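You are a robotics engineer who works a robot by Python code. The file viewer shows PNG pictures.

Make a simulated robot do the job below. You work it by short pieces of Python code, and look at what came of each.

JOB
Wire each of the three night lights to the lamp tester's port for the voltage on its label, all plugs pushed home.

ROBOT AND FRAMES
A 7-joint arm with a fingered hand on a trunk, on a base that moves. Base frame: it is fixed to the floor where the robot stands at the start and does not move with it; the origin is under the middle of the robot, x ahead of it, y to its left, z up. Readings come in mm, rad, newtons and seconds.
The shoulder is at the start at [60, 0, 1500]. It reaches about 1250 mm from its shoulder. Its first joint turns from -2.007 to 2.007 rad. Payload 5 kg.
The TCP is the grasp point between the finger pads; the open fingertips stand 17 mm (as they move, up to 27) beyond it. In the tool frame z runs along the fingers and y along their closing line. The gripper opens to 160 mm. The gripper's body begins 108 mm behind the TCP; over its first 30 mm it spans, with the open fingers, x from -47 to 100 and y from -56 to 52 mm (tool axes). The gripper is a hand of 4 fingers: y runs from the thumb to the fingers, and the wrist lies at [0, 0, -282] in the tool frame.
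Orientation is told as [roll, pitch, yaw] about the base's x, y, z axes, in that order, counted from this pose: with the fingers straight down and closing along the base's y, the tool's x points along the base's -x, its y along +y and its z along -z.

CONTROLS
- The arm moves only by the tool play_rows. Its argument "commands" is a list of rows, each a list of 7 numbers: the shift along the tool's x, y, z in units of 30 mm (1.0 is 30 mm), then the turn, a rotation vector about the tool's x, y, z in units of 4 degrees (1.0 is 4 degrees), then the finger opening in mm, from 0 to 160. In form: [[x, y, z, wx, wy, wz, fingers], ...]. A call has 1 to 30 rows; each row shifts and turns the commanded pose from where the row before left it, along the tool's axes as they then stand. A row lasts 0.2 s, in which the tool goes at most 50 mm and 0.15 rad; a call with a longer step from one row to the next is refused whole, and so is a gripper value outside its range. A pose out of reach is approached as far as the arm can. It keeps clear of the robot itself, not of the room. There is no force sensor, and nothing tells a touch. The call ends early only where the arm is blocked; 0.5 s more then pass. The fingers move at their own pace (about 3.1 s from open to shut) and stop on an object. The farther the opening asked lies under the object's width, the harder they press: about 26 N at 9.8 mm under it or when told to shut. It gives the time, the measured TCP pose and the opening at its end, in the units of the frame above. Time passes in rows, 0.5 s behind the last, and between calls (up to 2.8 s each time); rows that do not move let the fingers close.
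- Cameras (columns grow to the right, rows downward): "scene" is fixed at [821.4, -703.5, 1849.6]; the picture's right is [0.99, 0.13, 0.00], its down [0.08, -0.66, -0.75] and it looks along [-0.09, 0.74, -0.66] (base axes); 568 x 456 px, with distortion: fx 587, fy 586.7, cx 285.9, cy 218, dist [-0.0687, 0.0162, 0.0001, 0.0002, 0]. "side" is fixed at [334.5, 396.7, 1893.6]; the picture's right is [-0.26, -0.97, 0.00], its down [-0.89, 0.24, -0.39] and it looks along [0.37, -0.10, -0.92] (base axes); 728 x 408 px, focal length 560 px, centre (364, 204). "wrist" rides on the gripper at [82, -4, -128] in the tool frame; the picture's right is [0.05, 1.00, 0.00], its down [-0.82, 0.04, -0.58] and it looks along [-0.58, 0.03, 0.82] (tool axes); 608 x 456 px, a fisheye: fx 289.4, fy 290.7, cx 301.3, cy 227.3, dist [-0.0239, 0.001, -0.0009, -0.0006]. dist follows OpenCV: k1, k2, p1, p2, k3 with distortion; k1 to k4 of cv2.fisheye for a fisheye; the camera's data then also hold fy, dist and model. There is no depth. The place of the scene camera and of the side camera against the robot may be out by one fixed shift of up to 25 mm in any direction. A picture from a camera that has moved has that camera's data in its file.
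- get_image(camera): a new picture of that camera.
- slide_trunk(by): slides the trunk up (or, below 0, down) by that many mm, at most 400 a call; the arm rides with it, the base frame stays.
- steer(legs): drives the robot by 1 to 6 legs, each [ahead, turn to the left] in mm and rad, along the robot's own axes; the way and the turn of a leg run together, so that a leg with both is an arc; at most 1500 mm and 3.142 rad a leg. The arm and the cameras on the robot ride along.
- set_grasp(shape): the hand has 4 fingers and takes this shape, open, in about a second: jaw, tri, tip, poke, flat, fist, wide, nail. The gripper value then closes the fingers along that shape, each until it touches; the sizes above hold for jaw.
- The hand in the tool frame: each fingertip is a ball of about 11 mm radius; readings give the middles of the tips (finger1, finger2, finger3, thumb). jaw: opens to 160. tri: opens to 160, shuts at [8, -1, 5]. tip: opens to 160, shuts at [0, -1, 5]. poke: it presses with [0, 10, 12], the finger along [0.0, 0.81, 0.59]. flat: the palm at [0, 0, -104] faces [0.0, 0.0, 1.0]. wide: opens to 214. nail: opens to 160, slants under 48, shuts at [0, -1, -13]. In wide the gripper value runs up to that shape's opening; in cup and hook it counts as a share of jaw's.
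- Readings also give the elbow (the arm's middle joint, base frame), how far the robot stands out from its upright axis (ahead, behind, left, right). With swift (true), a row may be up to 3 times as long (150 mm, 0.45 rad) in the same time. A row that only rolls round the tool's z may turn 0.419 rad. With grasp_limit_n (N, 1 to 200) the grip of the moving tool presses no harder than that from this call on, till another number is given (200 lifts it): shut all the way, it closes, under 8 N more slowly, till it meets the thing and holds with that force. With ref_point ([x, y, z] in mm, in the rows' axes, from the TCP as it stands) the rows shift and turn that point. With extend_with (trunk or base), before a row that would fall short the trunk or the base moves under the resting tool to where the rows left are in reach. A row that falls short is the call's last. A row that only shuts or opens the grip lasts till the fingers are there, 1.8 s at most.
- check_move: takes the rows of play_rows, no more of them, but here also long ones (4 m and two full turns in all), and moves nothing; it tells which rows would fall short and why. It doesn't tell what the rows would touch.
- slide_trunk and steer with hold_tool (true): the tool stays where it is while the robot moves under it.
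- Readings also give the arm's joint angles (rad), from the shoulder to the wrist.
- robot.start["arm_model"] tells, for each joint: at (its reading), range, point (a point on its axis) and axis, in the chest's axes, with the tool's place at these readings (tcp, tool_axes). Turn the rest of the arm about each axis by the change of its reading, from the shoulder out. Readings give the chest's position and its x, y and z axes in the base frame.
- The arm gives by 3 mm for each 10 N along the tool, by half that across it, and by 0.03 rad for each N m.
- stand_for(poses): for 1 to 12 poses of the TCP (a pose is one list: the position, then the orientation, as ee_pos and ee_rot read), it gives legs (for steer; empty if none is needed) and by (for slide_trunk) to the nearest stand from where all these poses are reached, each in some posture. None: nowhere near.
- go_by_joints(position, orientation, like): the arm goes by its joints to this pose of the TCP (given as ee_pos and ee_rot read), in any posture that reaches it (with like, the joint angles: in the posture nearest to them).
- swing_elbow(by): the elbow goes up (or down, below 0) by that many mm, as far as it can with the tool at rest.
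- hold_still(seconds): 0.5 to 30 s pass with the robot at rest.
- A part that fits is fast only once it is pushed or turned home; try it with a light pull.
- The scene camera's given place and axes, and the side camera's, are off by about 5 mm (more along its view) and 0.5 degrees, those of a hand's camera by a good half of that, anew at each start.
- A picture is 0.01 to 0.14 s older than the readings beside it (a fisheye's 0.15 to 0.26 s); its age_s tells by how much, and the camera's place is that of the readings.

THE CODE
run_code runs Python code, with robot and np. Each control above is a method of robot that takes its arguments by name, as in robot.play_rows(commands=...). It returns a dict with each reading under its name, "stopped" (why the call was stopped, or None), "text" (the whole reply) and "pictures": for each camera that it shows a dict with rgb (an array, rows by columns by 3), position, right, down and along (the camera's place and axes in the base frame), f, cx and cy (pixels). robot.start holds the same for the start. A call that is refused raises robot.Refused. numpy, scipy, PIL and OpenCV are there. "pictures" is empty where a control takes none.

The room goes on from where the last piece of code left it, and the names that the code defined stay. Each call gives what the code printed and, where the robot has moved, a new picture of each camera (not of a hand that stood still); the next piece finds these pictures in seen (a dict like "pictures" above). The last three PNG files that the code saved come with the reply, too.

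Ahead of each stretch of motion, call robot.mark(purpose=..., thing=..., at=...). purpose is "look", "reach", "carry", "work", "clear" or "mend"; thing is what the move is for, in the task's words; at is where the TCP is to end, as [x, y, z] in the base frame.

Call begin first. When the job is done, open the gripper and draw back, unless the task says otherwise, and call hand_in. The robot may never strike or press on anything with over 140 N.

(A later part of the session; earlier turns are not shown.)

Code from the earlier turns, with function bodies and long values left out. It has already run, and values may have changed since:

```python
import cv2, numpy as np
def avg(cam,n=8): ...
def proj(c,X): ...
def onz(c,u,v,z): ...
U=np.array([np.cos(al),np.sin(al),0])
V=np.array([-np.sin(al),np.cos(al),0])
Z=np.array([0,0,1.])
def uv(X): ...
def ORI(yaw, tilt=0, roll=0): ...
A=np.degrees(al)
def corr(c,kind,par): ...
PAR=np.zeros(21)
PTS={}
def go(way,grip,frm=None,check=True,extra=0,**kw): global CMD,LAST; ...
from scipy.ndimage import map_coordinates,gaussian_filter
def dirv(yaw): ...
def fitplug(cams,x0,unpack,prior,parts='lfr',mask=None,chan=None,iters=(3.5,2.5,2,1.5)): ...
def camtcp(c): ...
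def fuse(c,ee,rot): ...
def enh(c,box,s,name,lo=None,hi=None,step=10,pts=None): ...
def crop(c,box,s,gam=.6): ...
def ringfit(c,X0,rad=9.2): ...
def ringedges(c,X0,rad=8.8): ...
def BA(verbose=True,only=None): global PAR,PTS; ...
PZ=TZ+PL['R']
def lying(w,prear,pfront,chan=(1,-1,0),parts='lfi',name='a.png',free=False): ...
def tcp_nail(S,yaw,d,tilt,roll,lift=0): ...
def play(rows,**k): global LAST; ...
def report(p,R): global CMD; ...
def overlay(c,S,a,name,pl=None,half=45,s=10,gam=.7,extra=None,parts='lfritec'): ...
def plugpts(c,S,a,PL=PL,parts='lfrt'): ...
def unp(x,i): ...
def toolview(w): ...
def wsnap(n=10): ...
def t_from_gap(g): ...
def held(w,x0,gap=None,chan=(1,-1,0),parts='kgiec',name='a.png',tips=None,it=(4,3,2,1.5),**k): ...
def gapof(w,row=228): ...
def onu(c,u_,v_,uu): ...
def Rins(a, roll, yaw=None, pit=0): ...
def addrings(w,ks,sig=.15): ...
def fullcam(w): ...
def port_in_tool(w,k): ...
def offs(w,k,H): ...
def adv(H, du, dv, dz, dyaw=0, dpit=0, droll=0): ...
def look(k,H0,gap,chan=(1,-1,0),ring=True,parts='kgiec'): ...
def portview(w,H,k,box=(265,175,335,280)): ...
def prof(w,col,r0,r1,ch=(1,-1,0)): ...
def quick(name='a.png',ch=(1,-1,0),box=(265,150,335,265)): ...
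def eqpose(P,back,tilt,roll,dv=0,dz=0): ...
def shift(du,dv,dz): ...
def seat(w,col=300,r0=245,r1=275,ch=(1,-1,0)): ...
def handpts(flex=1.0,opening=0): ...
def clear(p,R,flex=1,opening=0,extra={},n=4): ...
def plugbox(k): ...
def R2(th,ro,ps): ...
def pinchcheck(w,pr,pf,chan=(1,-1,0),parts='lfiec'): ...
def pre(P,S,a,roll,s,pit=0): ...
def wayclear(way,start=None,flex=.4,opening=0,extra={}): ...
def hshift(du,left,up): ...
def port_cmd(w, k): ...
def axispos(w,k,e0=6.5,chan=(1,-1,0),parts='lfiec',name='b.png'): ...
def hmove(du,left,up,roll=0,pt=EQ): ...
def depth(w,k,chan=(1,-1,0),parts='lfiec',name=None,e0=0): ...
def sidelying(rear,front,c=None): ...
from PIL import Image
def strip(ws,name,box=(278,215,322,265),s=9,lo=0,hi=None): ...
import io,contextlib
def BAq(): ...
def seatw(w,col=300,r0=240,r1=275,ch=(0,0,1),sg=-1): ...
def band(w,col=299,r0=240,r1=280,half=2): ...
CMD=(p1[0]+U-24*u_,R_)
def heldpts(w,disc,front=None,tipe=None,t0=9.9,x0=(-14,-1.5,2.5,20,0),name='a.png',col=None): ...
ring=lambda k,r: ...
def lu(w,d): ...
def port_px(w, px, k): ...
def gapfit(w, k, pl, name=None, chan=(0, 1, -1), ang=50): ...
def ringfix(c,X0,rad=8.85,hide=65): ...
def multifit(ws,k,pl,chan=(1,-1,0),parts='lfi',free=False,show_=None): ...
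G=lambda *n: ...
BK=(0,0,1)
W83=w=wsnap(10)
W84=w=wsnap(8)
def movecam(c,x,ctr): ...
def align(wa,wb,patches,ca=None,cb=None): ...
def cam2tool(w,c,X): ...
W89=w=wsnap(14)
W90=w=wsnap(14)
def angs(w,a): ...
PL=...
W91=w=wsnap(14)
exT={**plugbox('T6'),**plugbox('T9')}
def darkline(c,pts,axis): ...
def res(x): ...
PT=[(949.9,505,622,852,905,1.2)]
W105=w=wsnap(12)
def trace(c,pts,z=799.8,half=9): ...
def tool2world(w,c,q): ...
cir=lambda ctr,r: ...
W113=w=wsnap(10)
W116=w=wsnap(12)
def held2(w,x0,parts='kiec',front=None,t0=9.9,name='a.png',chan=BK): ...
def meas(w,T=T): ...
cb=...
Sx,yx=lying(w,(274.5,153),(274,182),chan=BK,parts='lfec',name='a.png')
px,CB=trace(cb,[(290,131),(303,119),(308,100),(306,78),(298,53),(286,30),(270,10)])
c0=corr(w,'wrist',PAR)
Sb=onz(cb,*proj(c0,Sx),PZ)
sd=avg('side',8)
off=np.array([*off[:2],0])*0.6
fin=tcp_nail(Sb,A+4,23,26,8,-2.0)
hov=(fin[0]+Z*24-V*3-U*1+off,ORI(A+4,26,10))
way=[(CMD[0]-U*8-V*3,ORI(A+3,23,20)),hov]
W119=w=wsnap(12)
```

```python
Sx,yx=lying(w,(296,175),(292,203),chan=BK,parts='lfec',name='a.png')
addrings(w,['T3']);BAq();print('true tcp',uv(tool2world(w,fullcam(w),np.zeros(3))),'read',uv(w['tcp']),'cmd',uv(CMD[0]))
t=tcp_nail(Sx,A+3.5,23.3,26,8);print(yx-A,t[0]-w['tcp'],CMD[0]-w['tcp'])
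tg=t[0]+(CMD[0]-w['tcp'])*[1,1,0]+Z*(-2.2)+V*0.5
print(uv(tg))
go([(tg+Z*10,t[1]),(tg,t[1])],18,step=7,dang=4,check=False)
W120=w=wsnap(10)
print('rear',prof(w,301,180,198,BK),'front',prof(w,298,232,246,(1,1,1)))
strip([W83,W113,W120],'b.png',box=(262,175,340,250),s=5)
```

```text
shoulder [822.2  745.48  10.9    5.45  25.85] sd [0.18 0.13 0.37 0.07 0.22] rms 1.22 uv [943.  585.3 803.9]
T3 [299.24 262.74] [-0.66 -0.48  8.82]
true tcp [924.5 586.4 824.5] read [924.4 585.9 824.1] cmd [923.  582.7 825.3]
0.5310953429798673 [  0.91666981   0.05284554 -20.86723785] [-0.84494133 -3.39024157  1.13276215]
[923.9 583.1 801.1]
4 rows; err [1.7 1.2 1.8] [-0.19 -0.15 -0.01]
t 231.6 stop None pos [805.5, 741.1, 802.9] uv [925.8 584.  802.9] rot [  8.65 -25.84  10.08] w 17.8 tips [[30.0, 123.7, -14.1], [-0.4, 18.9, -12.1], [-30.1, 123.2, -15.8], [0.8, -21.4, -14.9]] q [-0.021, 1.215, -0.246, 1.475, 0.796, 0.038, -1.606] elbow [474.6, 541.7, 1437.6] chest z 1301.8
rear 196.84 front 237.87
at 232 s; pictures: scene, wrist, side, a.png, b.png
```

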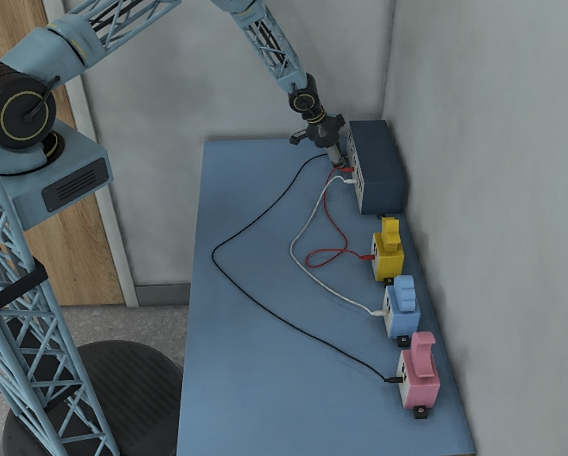

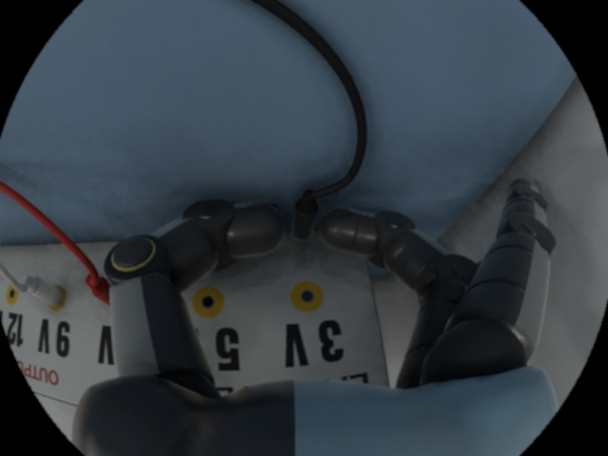

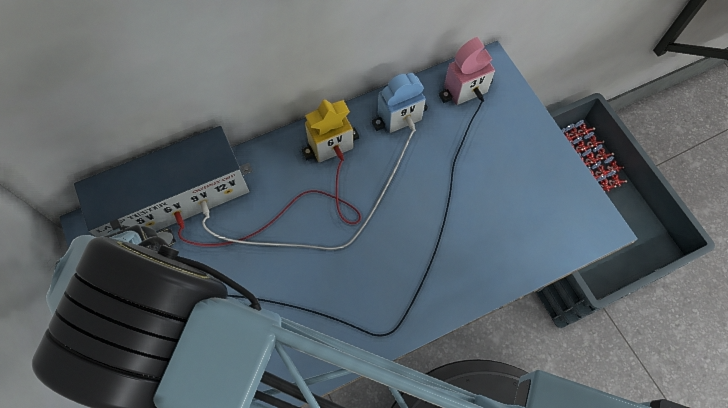

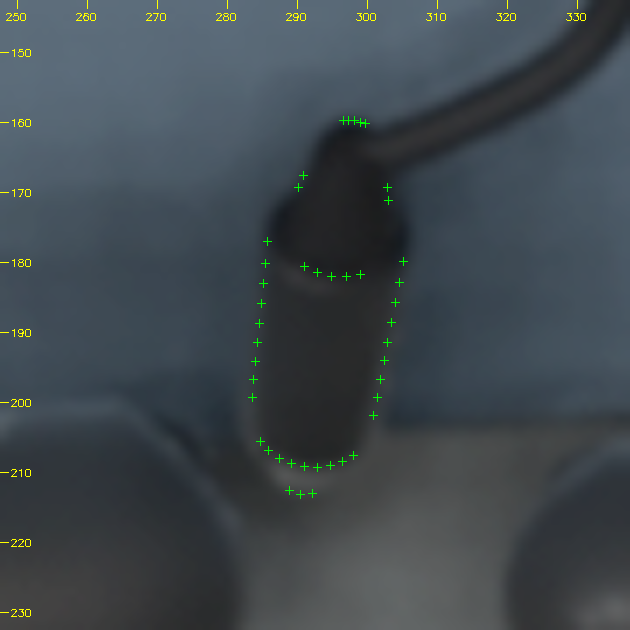

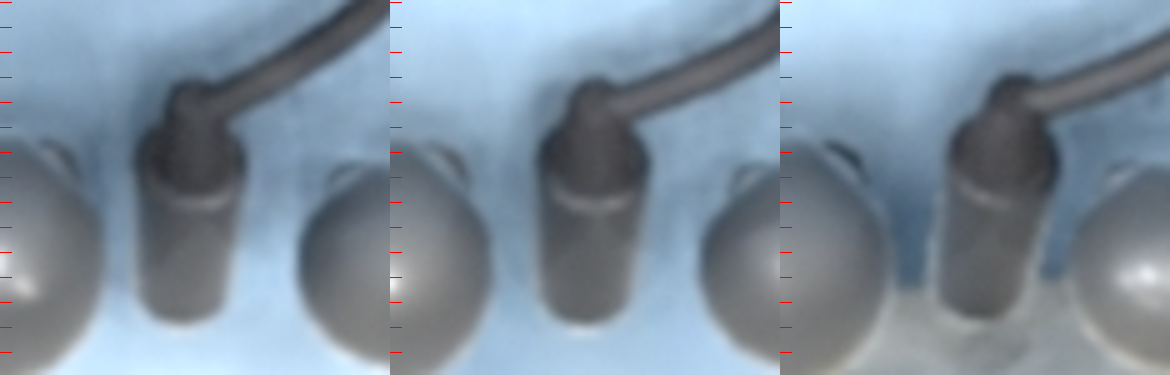

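```python
go([(CMD[0]+V*2.6-U*1.9-Z*0.5,CMD[1])],18,step=2,check=False)
W121=w=wsnap(10)
print('rear',prof(w,303,182,195,BK),'front',prof(w,297,232,246,(1,1,1)))
strip([W83,W120,W121],'b.png',box=(262,175,340,250),s=5)
```

```text
2 rows; err [4.8 1.5 3.8] [-0.42 -0.31 -0.07]
t 232.5 stop None pos [806.3, 743.6, 804.4] uv [927.  586.3 804.4] rot [  8.37 -25.95  10.14] w 18.4 tips [[30.0, 123.7, -14.1], [-0.4, 18.9, -12.1], [-30.1, 123.2, -15.8], [0.1, -21.9, -14.2]] q [-0.033, 1.218, -0.258, 1.471, 0.799, 0.047, -1.599] elbow [471.0, 542.2, 1436.9] chest z 1301.8
rear 190.87 front 237.66
at 232 s; pictures: scene, wrist, side, b.png
```

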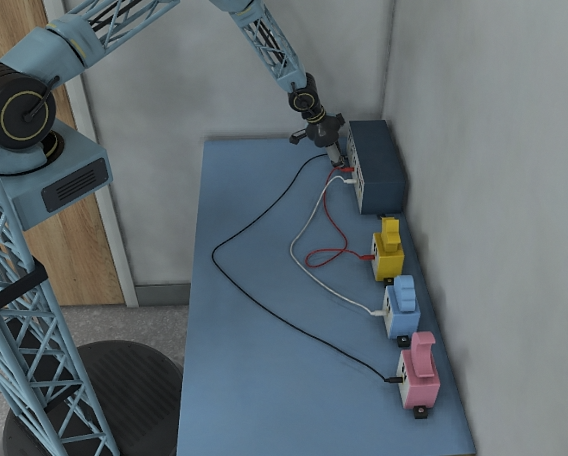

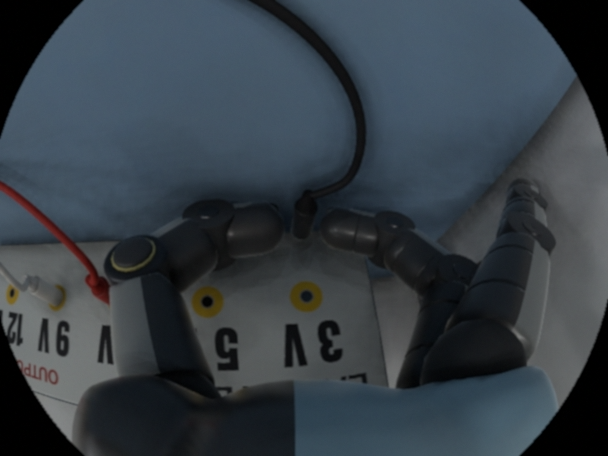

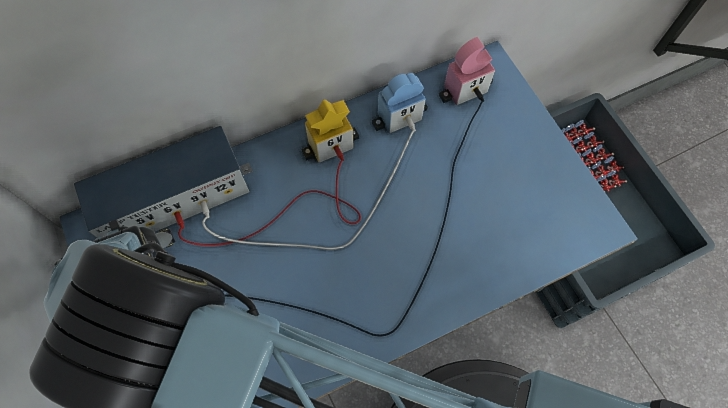

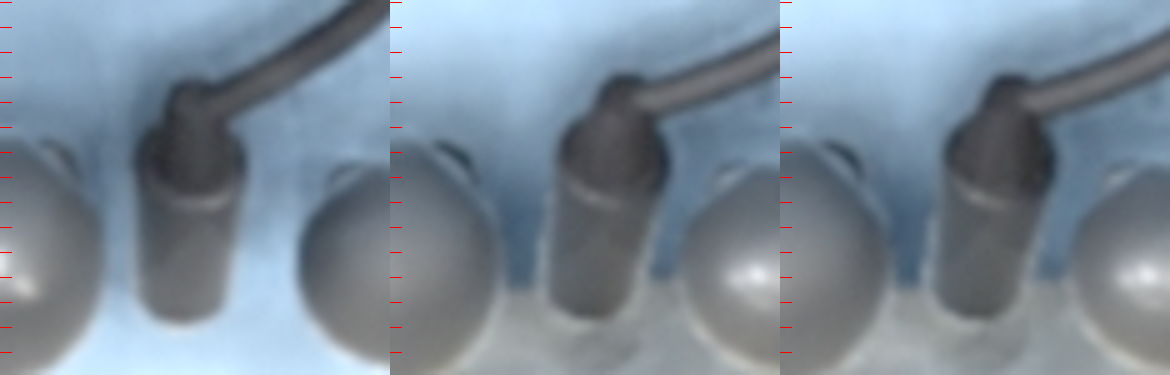

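```python
go([(CMD[0]+Z*3.3,CMD[1])],18,step=2,check=False)
W122=w=wsnap(10)
print('rear',prof(w,301,182,195,BK),'front',prof(w,297,232,246,(1,1,1)))
strip([W83,W121,W122],'b.png',box=(262,175,340,250),s=5)
```

```text
2 rows; err [0.4 2.2 0.9] [-0.29 -0.17 -0.06]
t 233.1 stop None pos [801.9, 744.3, 804.8] uv [922.8 587.8 804.8] rot [  8.54 -25.84  10.08] w 17.7 tips [[30.0, 123.7, -14.1], [-0.4, 18.9, -12.1], [-30.1, 123.2, -15.8], [0.8, -23.4, -12.8]] q [-0.033, 1.213, -0.257, 1.477, 0.798, 0.045, -1.597] elbow [467.4, 542.9, 1436.3] chest z 1301.5
rear 189.32 front 238.02
at 233 s; pictures: scene, wrist, side, b.png
```

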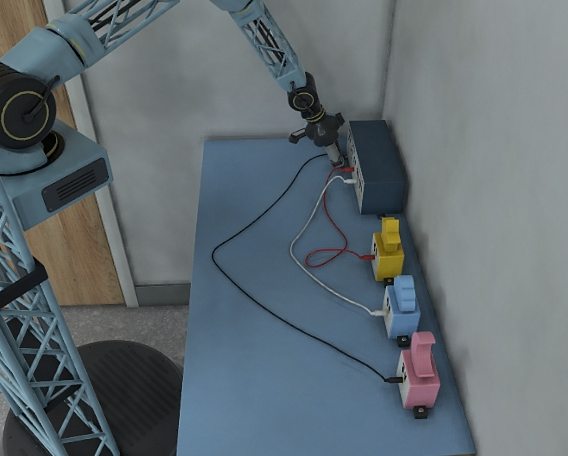

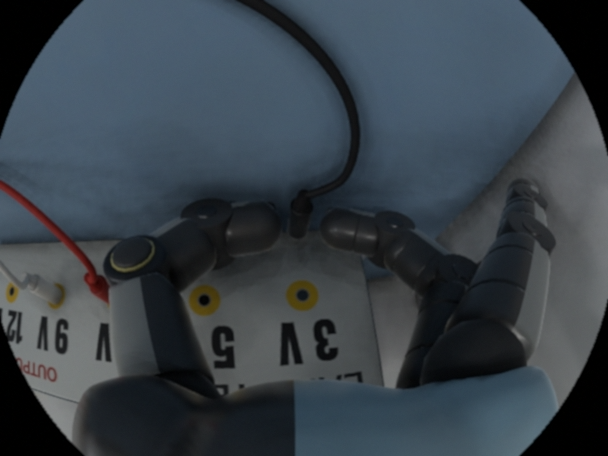

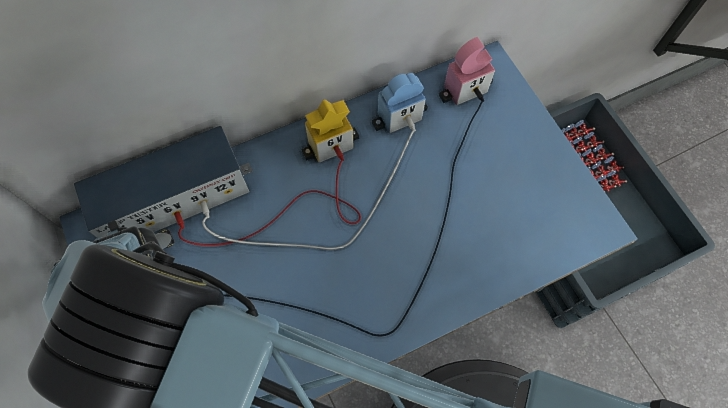

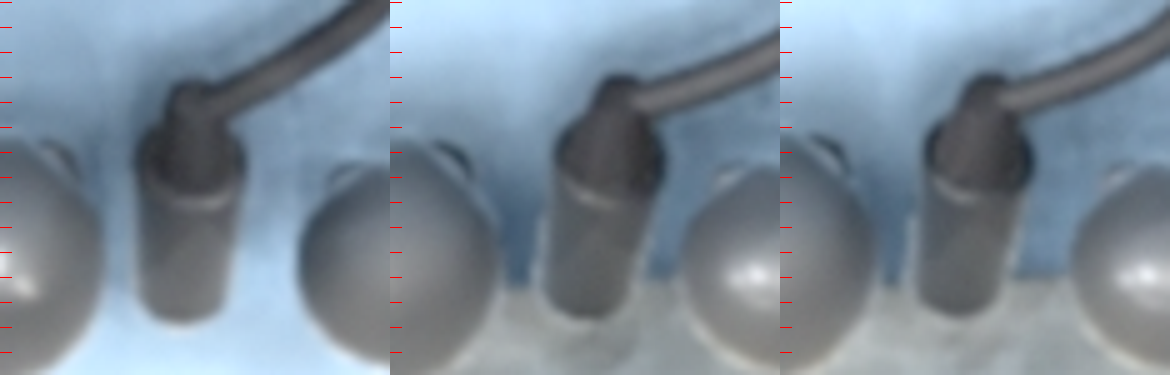

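```python
go([(CMD[0]-Z*2.8-U*0.6,CMD[1])],18,step=2,check=False)
W123=w=wsnap(8)
r_=prof(w,302,182,195,BK);print('rear',r_,'front',prof(w,297,232,246,(1,1,1)))
go([(CMD[0],CMD[1])],0,minrows=3,check=False,grasp_limit_n=5)
W124=w=wsnap(10)
print('rear',prof(w,300,182,196,BK))
strip([W83,W123,W84,W124],'b.png',box=(270,175,335,250),s=5)
```

```text
2 rows; err [4.3 0.  2.9] [-0.18 -0.2   0.05]
t 234.0 stop None pos [805.2, 742.0, 804.0] uv [925.6 584.9 804. ] rot [  8.65 -25.9   10.14] w 17.8 tips [[30.0, 123.7, -14.1], [-0.4, 18.9, -12.1], [-30.1, 123.2, -15.8], [0.3, -20.8, -14.0]] q [-0.033, 1.215, -0.255, 1.477, 0.796, 0.044, -1.597] elbow [469.2, 541.7, 1436.1] chest z 1301.7
rear 190.35 front 238.12
3 rows; err [1.4 2.6 1.3] [ 0.37 -0.05 -0.02]
t 236.0 stop None pos [802.3, 744.6, 802.4] uv [923.2 588.  802.4] rot [  9.28 -25.84   9.8 ] w 6.0 tips [[29.7, 109.9, -2.7], [0.0, 12.4, -12.2], [-30.6, 102.6, 0.8], [-0.4, -17.2, -15.1]] q [-0.016, 1.213, -0.232, 1.477, 0.791, 0.031, -1.604] elbow [473.9, 538.7, 1439.5] chest z 1301.7
rear 192.76
at 236 s; pictures: scene, wrist, side, b.png
```

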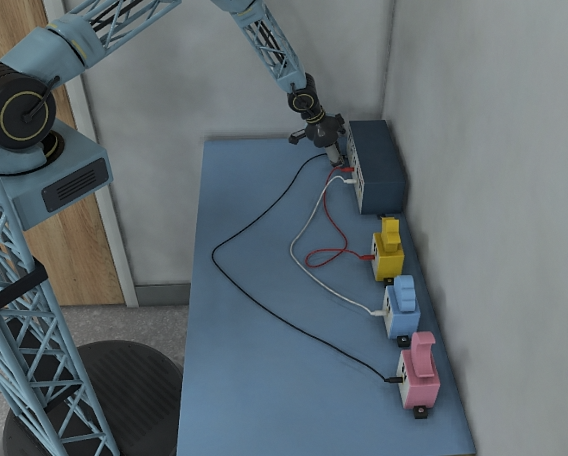

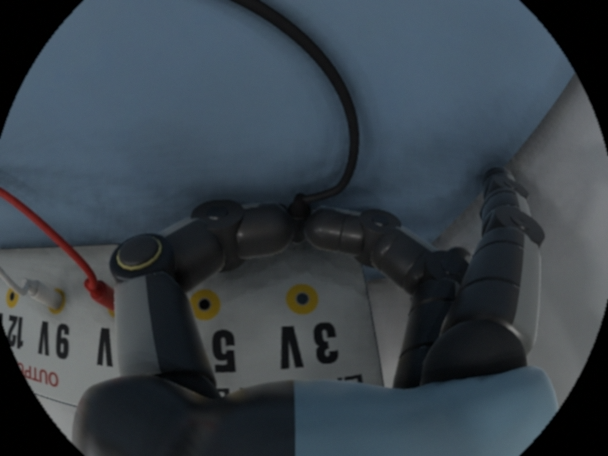

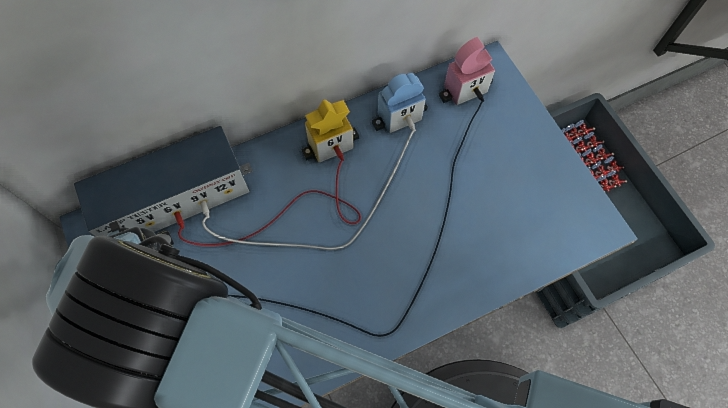

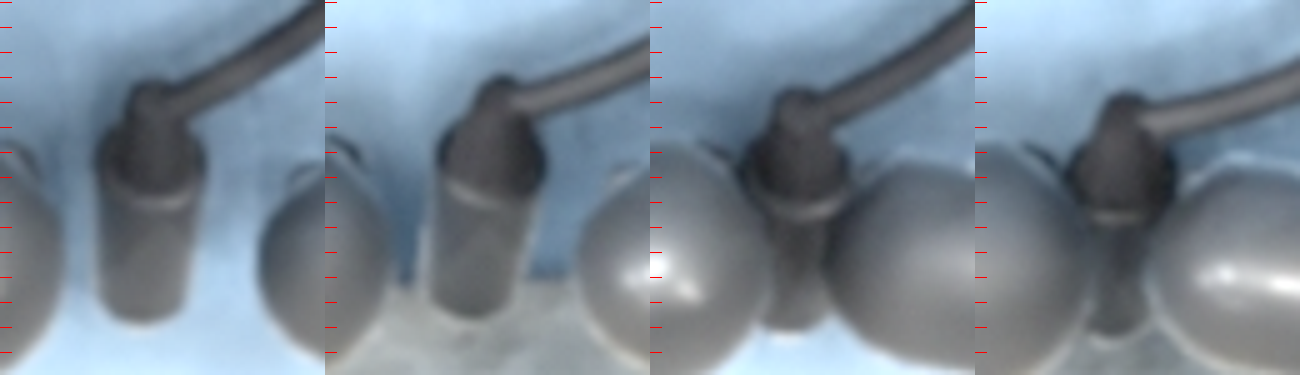

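```python
a0=np.array([-np.cos(np.radians(18.5)),0,np.sin(np.radians(18.5))]);S0=np.array([-16.3,-1.8,2.8])
tgt=pre(PTS['T3']-U*1.5-V*2.2+Z*0.7,S0,a0,24,13)
way=[(CMD[0]+Z*8-U*4-V*1,CMD[1]),(CMD[0]+Z*22-U*10-V*2,ORI(A+3,25,11)),tgt]
print(uv(tgt[0]),wayclear([(p+V*2+U*1.5,R) for p,R in way],flex=.5,extra=exT))
robot.mark(purpose='carry',thing="black cable's other plug to the tester's 3 V port",at=[round(float(x),1) for x in tgt[0]])
go(way,0,step=8,dang=4,ease=False,check=False)
W125=w=wsnap(16);enh(w,(265,170,335,275),9,'b.png',lo=0,hi=120)
addrings(w,['T5']);BAq()
print(prof(w,300,176,196,BK),prof(w,297,234,248,(1,1,1)))
```

```text
[909.8 585.9 841.5] [(-0.7, 'f1', 'table'), (7.3, 'f1', 'table'), (18.7, 'f1', 'wall')]
7 rows; err [ 0.6 -0.2 -1.1] [-0.15 -0.23 -0.26]
t 238.5 stop None pos [790.1, 739.9, 840.4] uv [910.4 585.6 840.4] rot [ 24.98 -17.07   2.41] w 3.3 tips [[30.3, 110.1, -4.5], [0.0, 11.9, -10.3], [-30.1, 110.8, -3.8], [0.5, -15.5, -13.5]] q [0.435, 1.141, 0.283, 1.583, 0.614, -0.059, -1.703] elbow [601.2, 393.5, 1470.0] chest z 1301.7
T5 [215.66 281.12] [-1.41 -0.16  8.87]
187.38 242.5
at 239 s; pictures: scene, wrist, side, b.png
```

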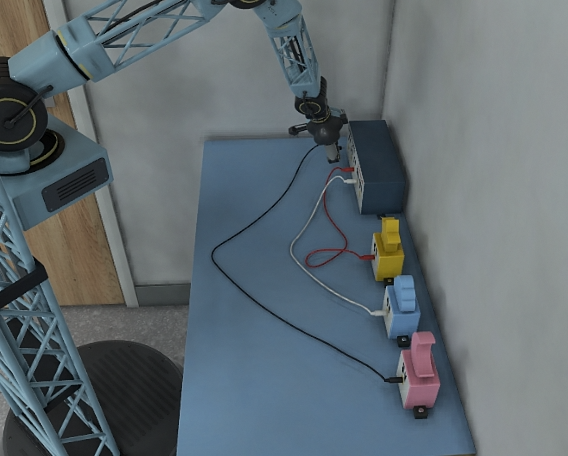

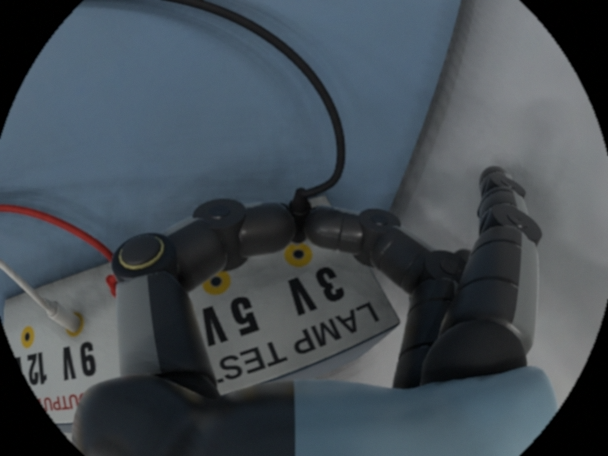

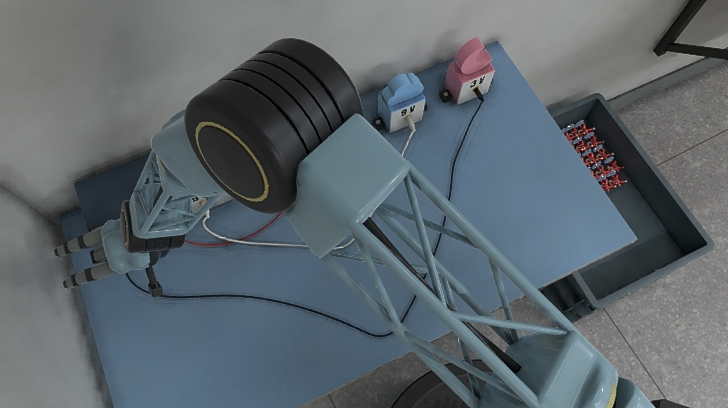

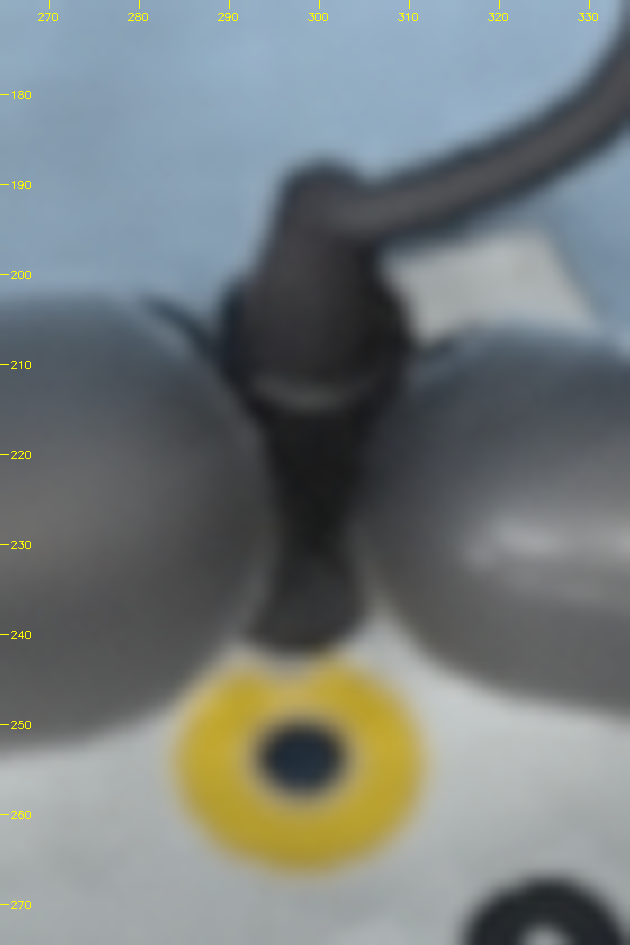

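```python
H125=heldpts(w,(300.2,191.6),242.5,246.8,col=(9,296.7),name=None);angs(w,H125[2])
T=H125[1]+H125[2]*PL['l']
m=meas(w,T)
go([hshift(m[0]-4.0,m[1]-0.3,m[2]+0.35)],0,step=4,extra=1,check=False)
W126=w=wsnap(16);m=meas(w,T);print(prof(w,300,176,196,BK),prof(w,297,234,246,(1,1,1)))
enh(w,(265,170,335,275),9,'b.png',lo=0,hi=120)
strip([W89,W105,W126],'a.png',box=(278,220,322,270))
```

```text
held [-16.51  -1.45   3.31  18.35  -0.1 ] res [-0.  -0.   0.  -0.2  0.2  0.  -0. ] d 20.7 tip [-25.2  -1.5   6.2]
plug points left -0.2 up 0.4
du,left,up [[12.29, 1.06, 0.1], [12.6, 1.07, 0.08]] rear 186.97
4 rows; err [ 1.8  2.  -0.9] [-0.05 -0.05 -0.  ]
t 239.8 stop None pos [799.5, 744.1, 841.3] uv [920.4 588.  841.3] rot [ 25.1  -16.9    2.64] w 3.3 tips [[30.3, 110.1, -4.5], [0.0, 11.9, -10.3], [-29.5, 109.3, -4.4], [0.5, -15.5, -13.5]] q [0.424, 1.145, 0.265, 1.559, 0.618, -0.037, -1.698] elbow [602.7, 398.8, 1471.2] chest z 1301.7
du,left,up [[4.26, -0.15, -0.63], [4.41, -0.12, -0.67]] rear 180.89
187.42 242.3
at 240 s; pictures: scene, wrist, side, b.png, a.png
```

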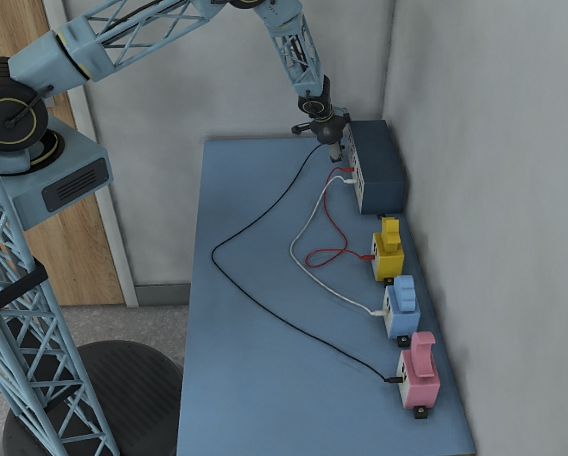

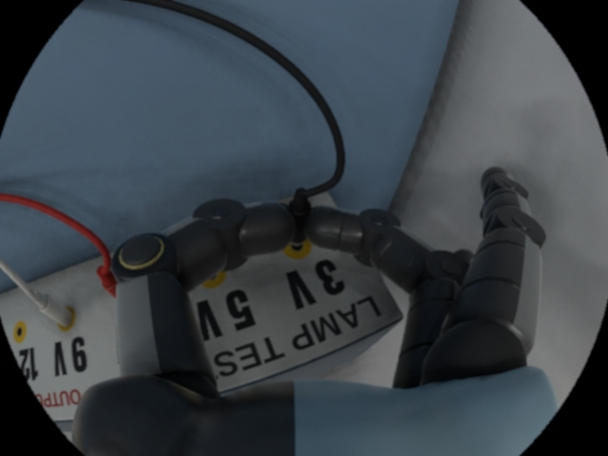

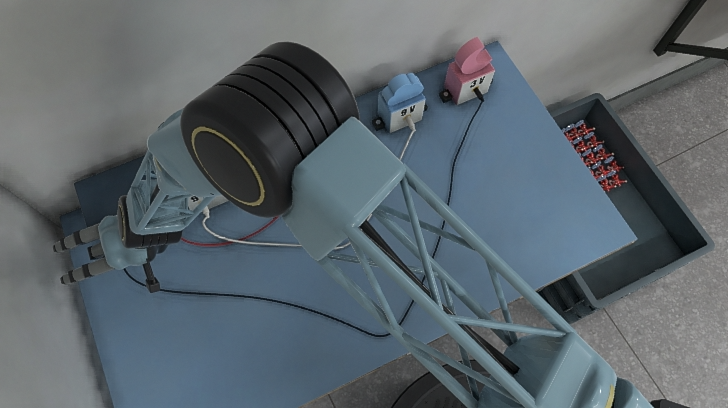

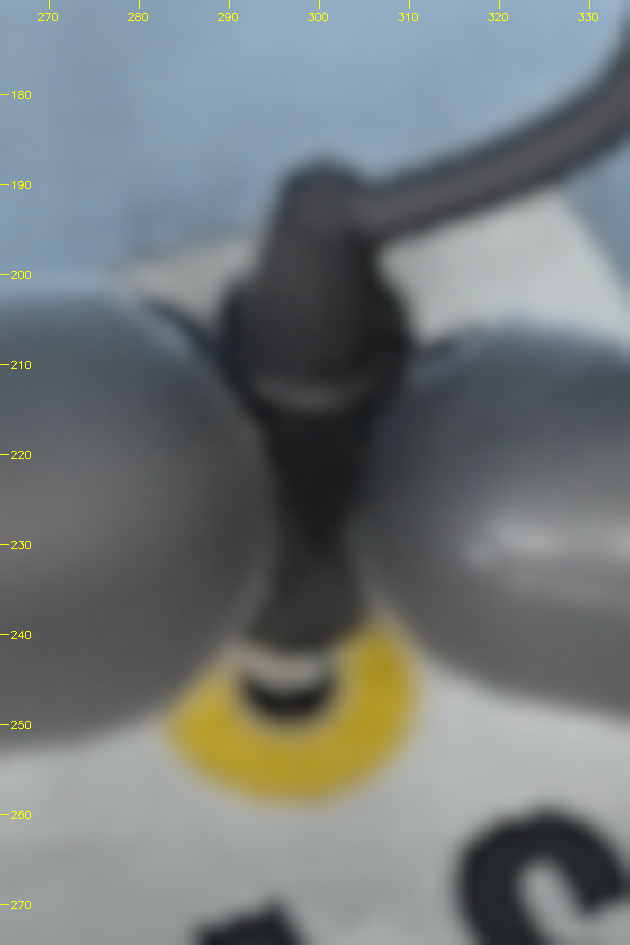

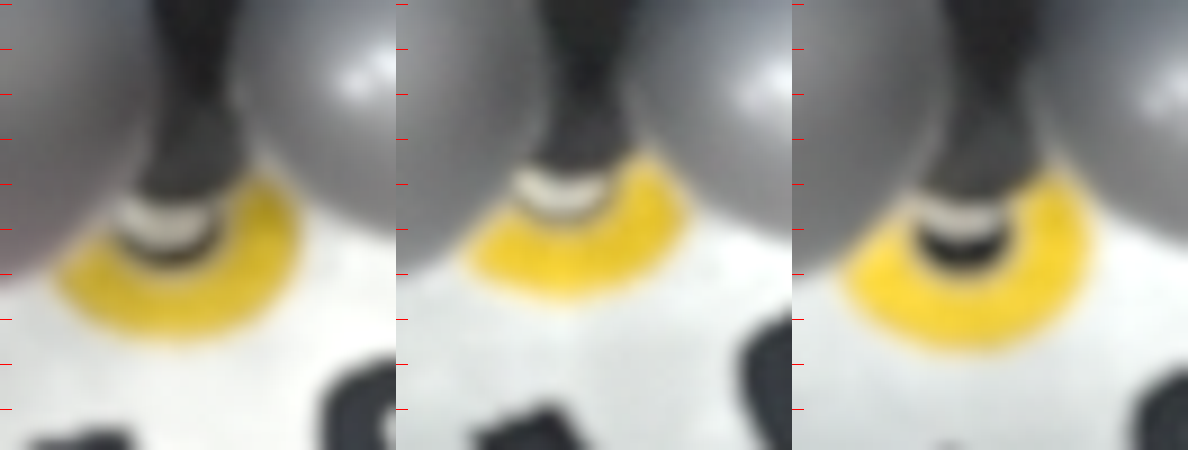

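```python
robot.mark(purpose='work',thing="black cable's other plug into the tester's 3 V port",at=[round(float(x),1) for x in hshift(9.5,0,0)[0]])
go([hshift(2,-0.1,-0.2),hshift(6.5,-0.1,-0.2)],0,step=1.6,ease=False,check=False)
W127=w=wsnap(16);m=meas(w,T);print(prof(w,300,176,196,BK),prof(w,297,234,244,(1,1,1)),prof(w,297,246,258,(0,1,-1)))
enh(w,(265,170,335,275),9,'b.png',lo=0,hi=120)
strip([W90,W126,W127],'a.png',box=(278,220,322,270))
```

```text
5 rows; err [ 1.   0.2 -1.7] [-0.16 -0.   -0.03]
t 241.0 stop None pos [805.1, 743.5, 840.3] uv [925.8 586.4 840.3] rot [ 24.98 -16.84   2.64] w 3.5 tips [[30.3, 110.1, -4.5], [-0.2, 12.7, -11.3], [-29.5, 109.3, -4.4], [0.5, -15.5, -13.5]] q [0.422, 1.15, 0.257, 1.545, 0.616, -0.023, -1.696] elbow [597.9, 400.1, 1467.9] chest z 1301.7
du,left,up [[-0.21, 0.14, -0.38], [-0.09, 0.15, -0.43]] rear 185.62
185.73 241.01 255.09
at 241 s; pictures: scene, wrist, side, b.png, a.png
```

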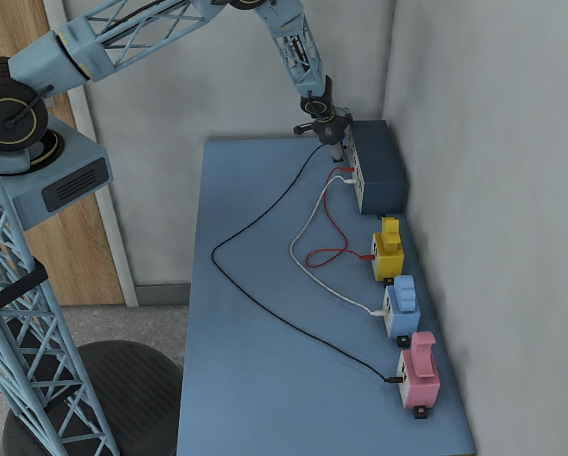

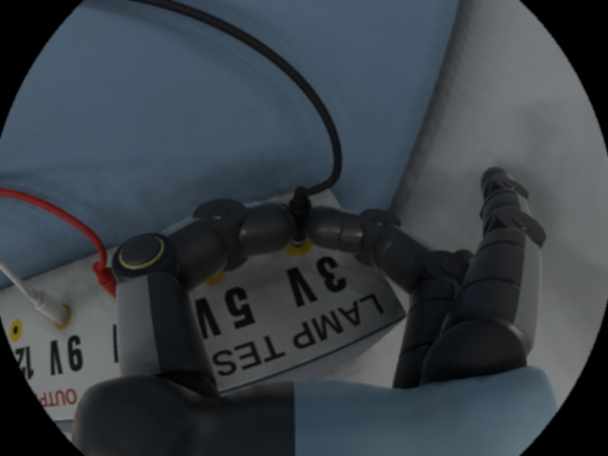

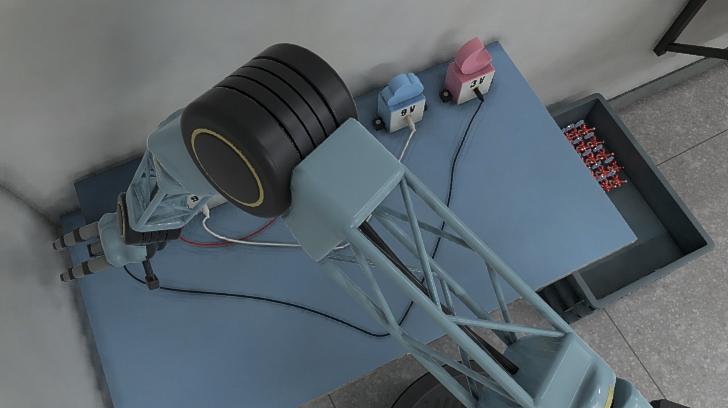

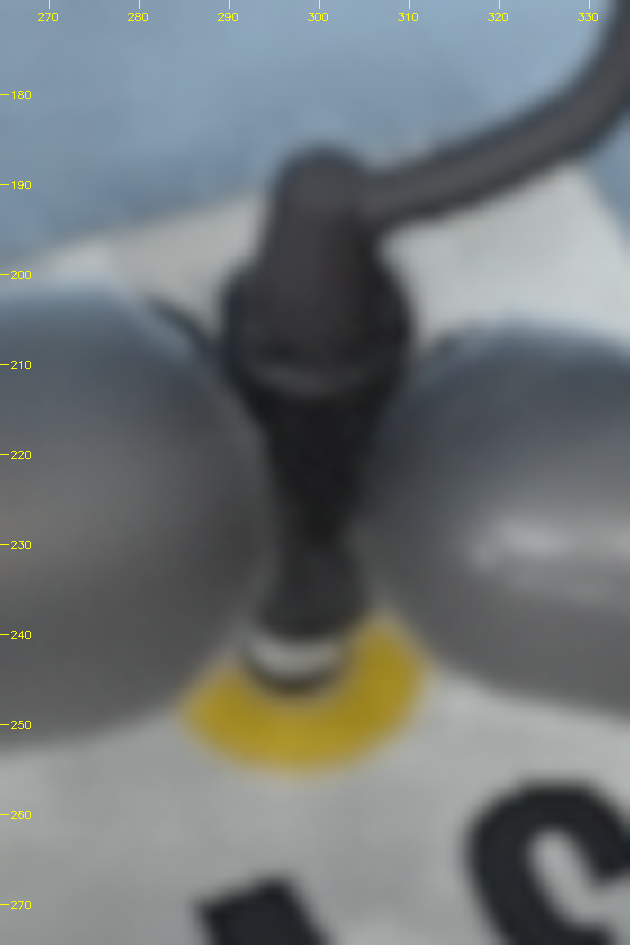

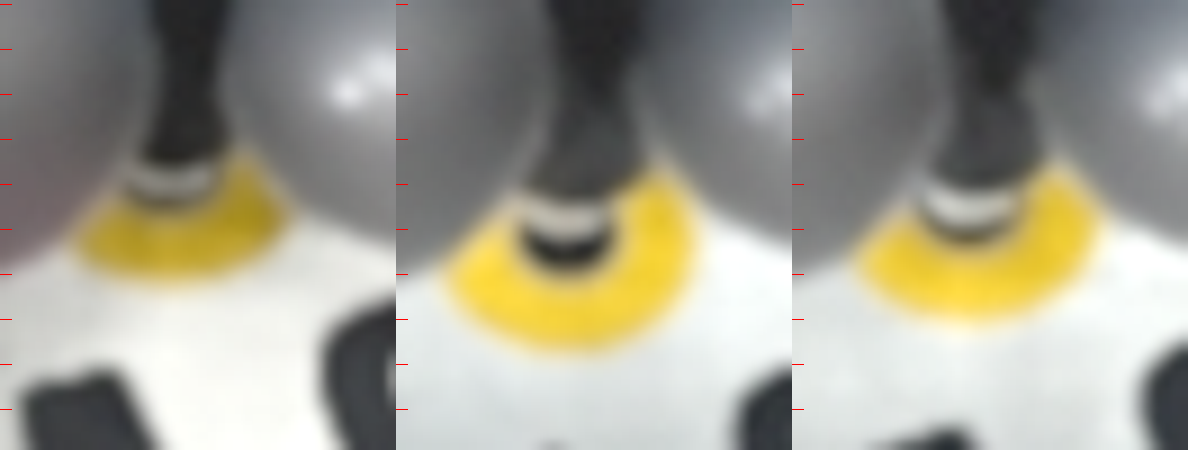

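```python
go([hshift(1.0,0,0.15),hshift(4.6,0,0.25)],0,step=1.25,ease=False,check=False,grasp_limit_n=15)
W128=w=wsnap(16);m=meas(w,T);print(prof(w,300,170,192,BK),prof(w,297,232,242,(1,1,1)),prof(w,297,244,258,(0,1,-1)))
enh(w,(265,165,335,270),9,'b.png',lo=0,hi=120)
strip([W90,W127,W128],'a.png',box=(278,220,322,270))
```

```text
4 rows; err [0.1 1.  0.1] [-0.16 -0.   -0.03]
t 242.2 stop None pos [808.7, 745.0, 842.3] uv [929.6 587.2 842.3] rot [ 24.98 -16.84   2.64] w 2.1 tips [[29.8, 94.9, 4.7], [0.1, 11.1, -11.4], [-30.1, 95.1, 4.4], [0.5, -15.5, -13.5]] q [0.417, 1.15, 0.248, 1.534, 0.618, -0.01, -1.691] elbow [600.5, 401.7, 1469.3] chest z 1301.6
du,left,up [[-4.37, 0.08, -0.73], [-4.32, 0.08, -0.78]] rear 181.25
181.25 238.02 250.56
at 242 s; pictures: scene, wrist, side, b.png, a.png
```

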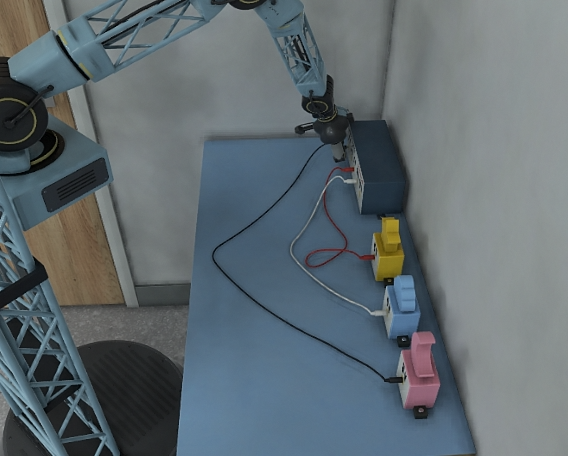

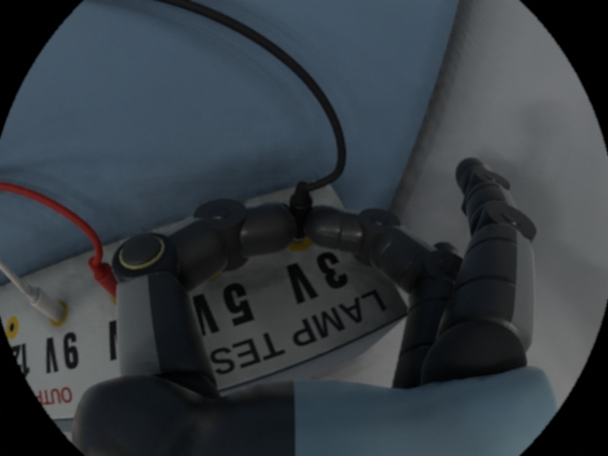

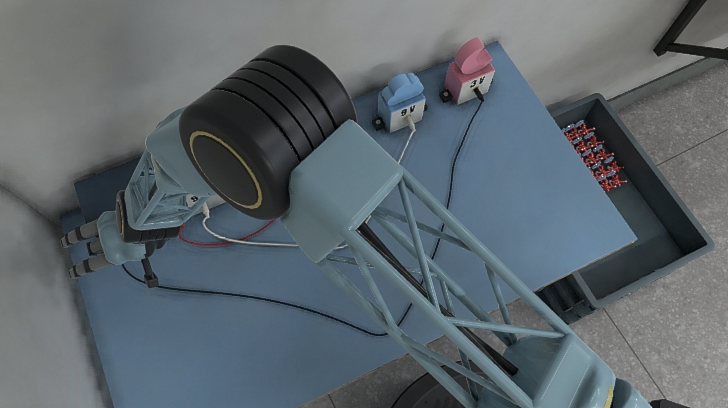

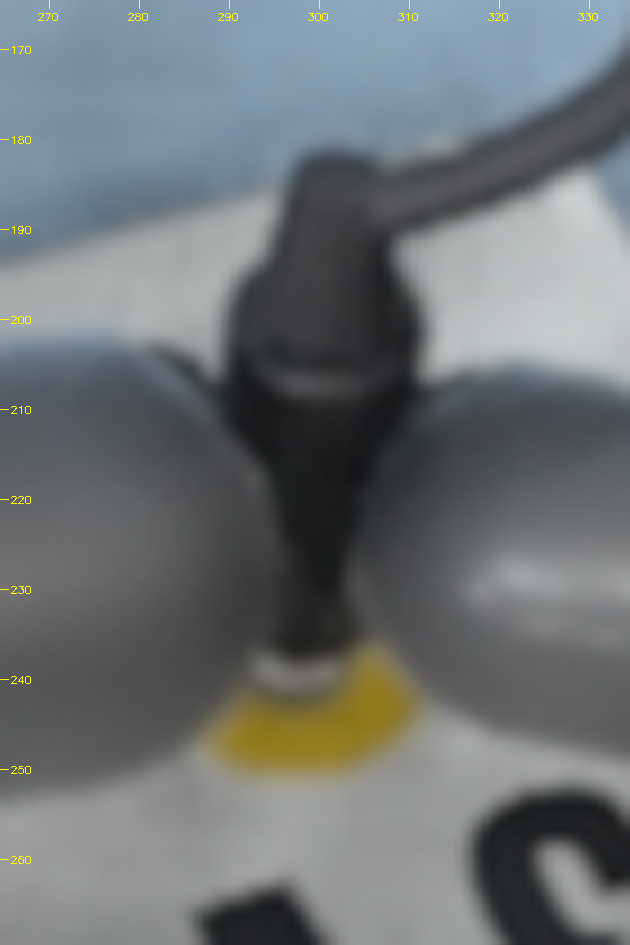

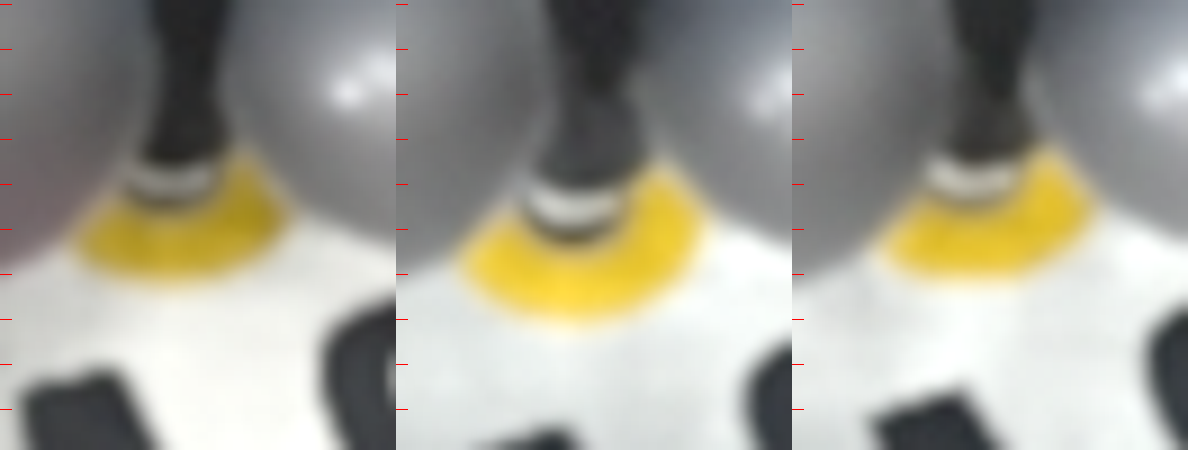

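```python
go([hshift(2.3,0,-0.1)],0,step=1.2,ease=False,check=False)
W129=w=wsnap(16);m=meas(w,T);print(prof(w,300,168,190,BK),prof(w,297,230,240,(1,1,1)),prof(w,297,242,256,(0,1,-1)))
enh(w,(265,165,335,270),9,'b.png',lo=0,hi=120)
strip([W91,W128,W129],'a.png',box=(278,220,322,270))
```

```text
2 rows; err [-1.4  0.8 -2.2] [-0.16 -0.   -0.03]
t 242.9 stop None pos [809.5, 745.3, 839.9] uv [930.5 587.4 839.9] rot [ 24.98 -16.84   2.64] w 2.2 tips [[29.6, 93.8, 4.0], [0.1, 12.5, -10.8], [-30.1, 95.3, 4.8], [0.5, -15.5, -13.5]] q [0.415, 1.152, 0.244, 1.527, 0.616, -0.005, -1.689] elbow [601.2, 402.9, 1467.9] chest z 1301.7
du,left,up [[-5.23, -0.07, -0.51], [-5.38, -0.06, -0.54]] rear 181.2
181.2 238.49 250.43
at 243 s; pictures: scene, wrist, side, b.png, a.png
```

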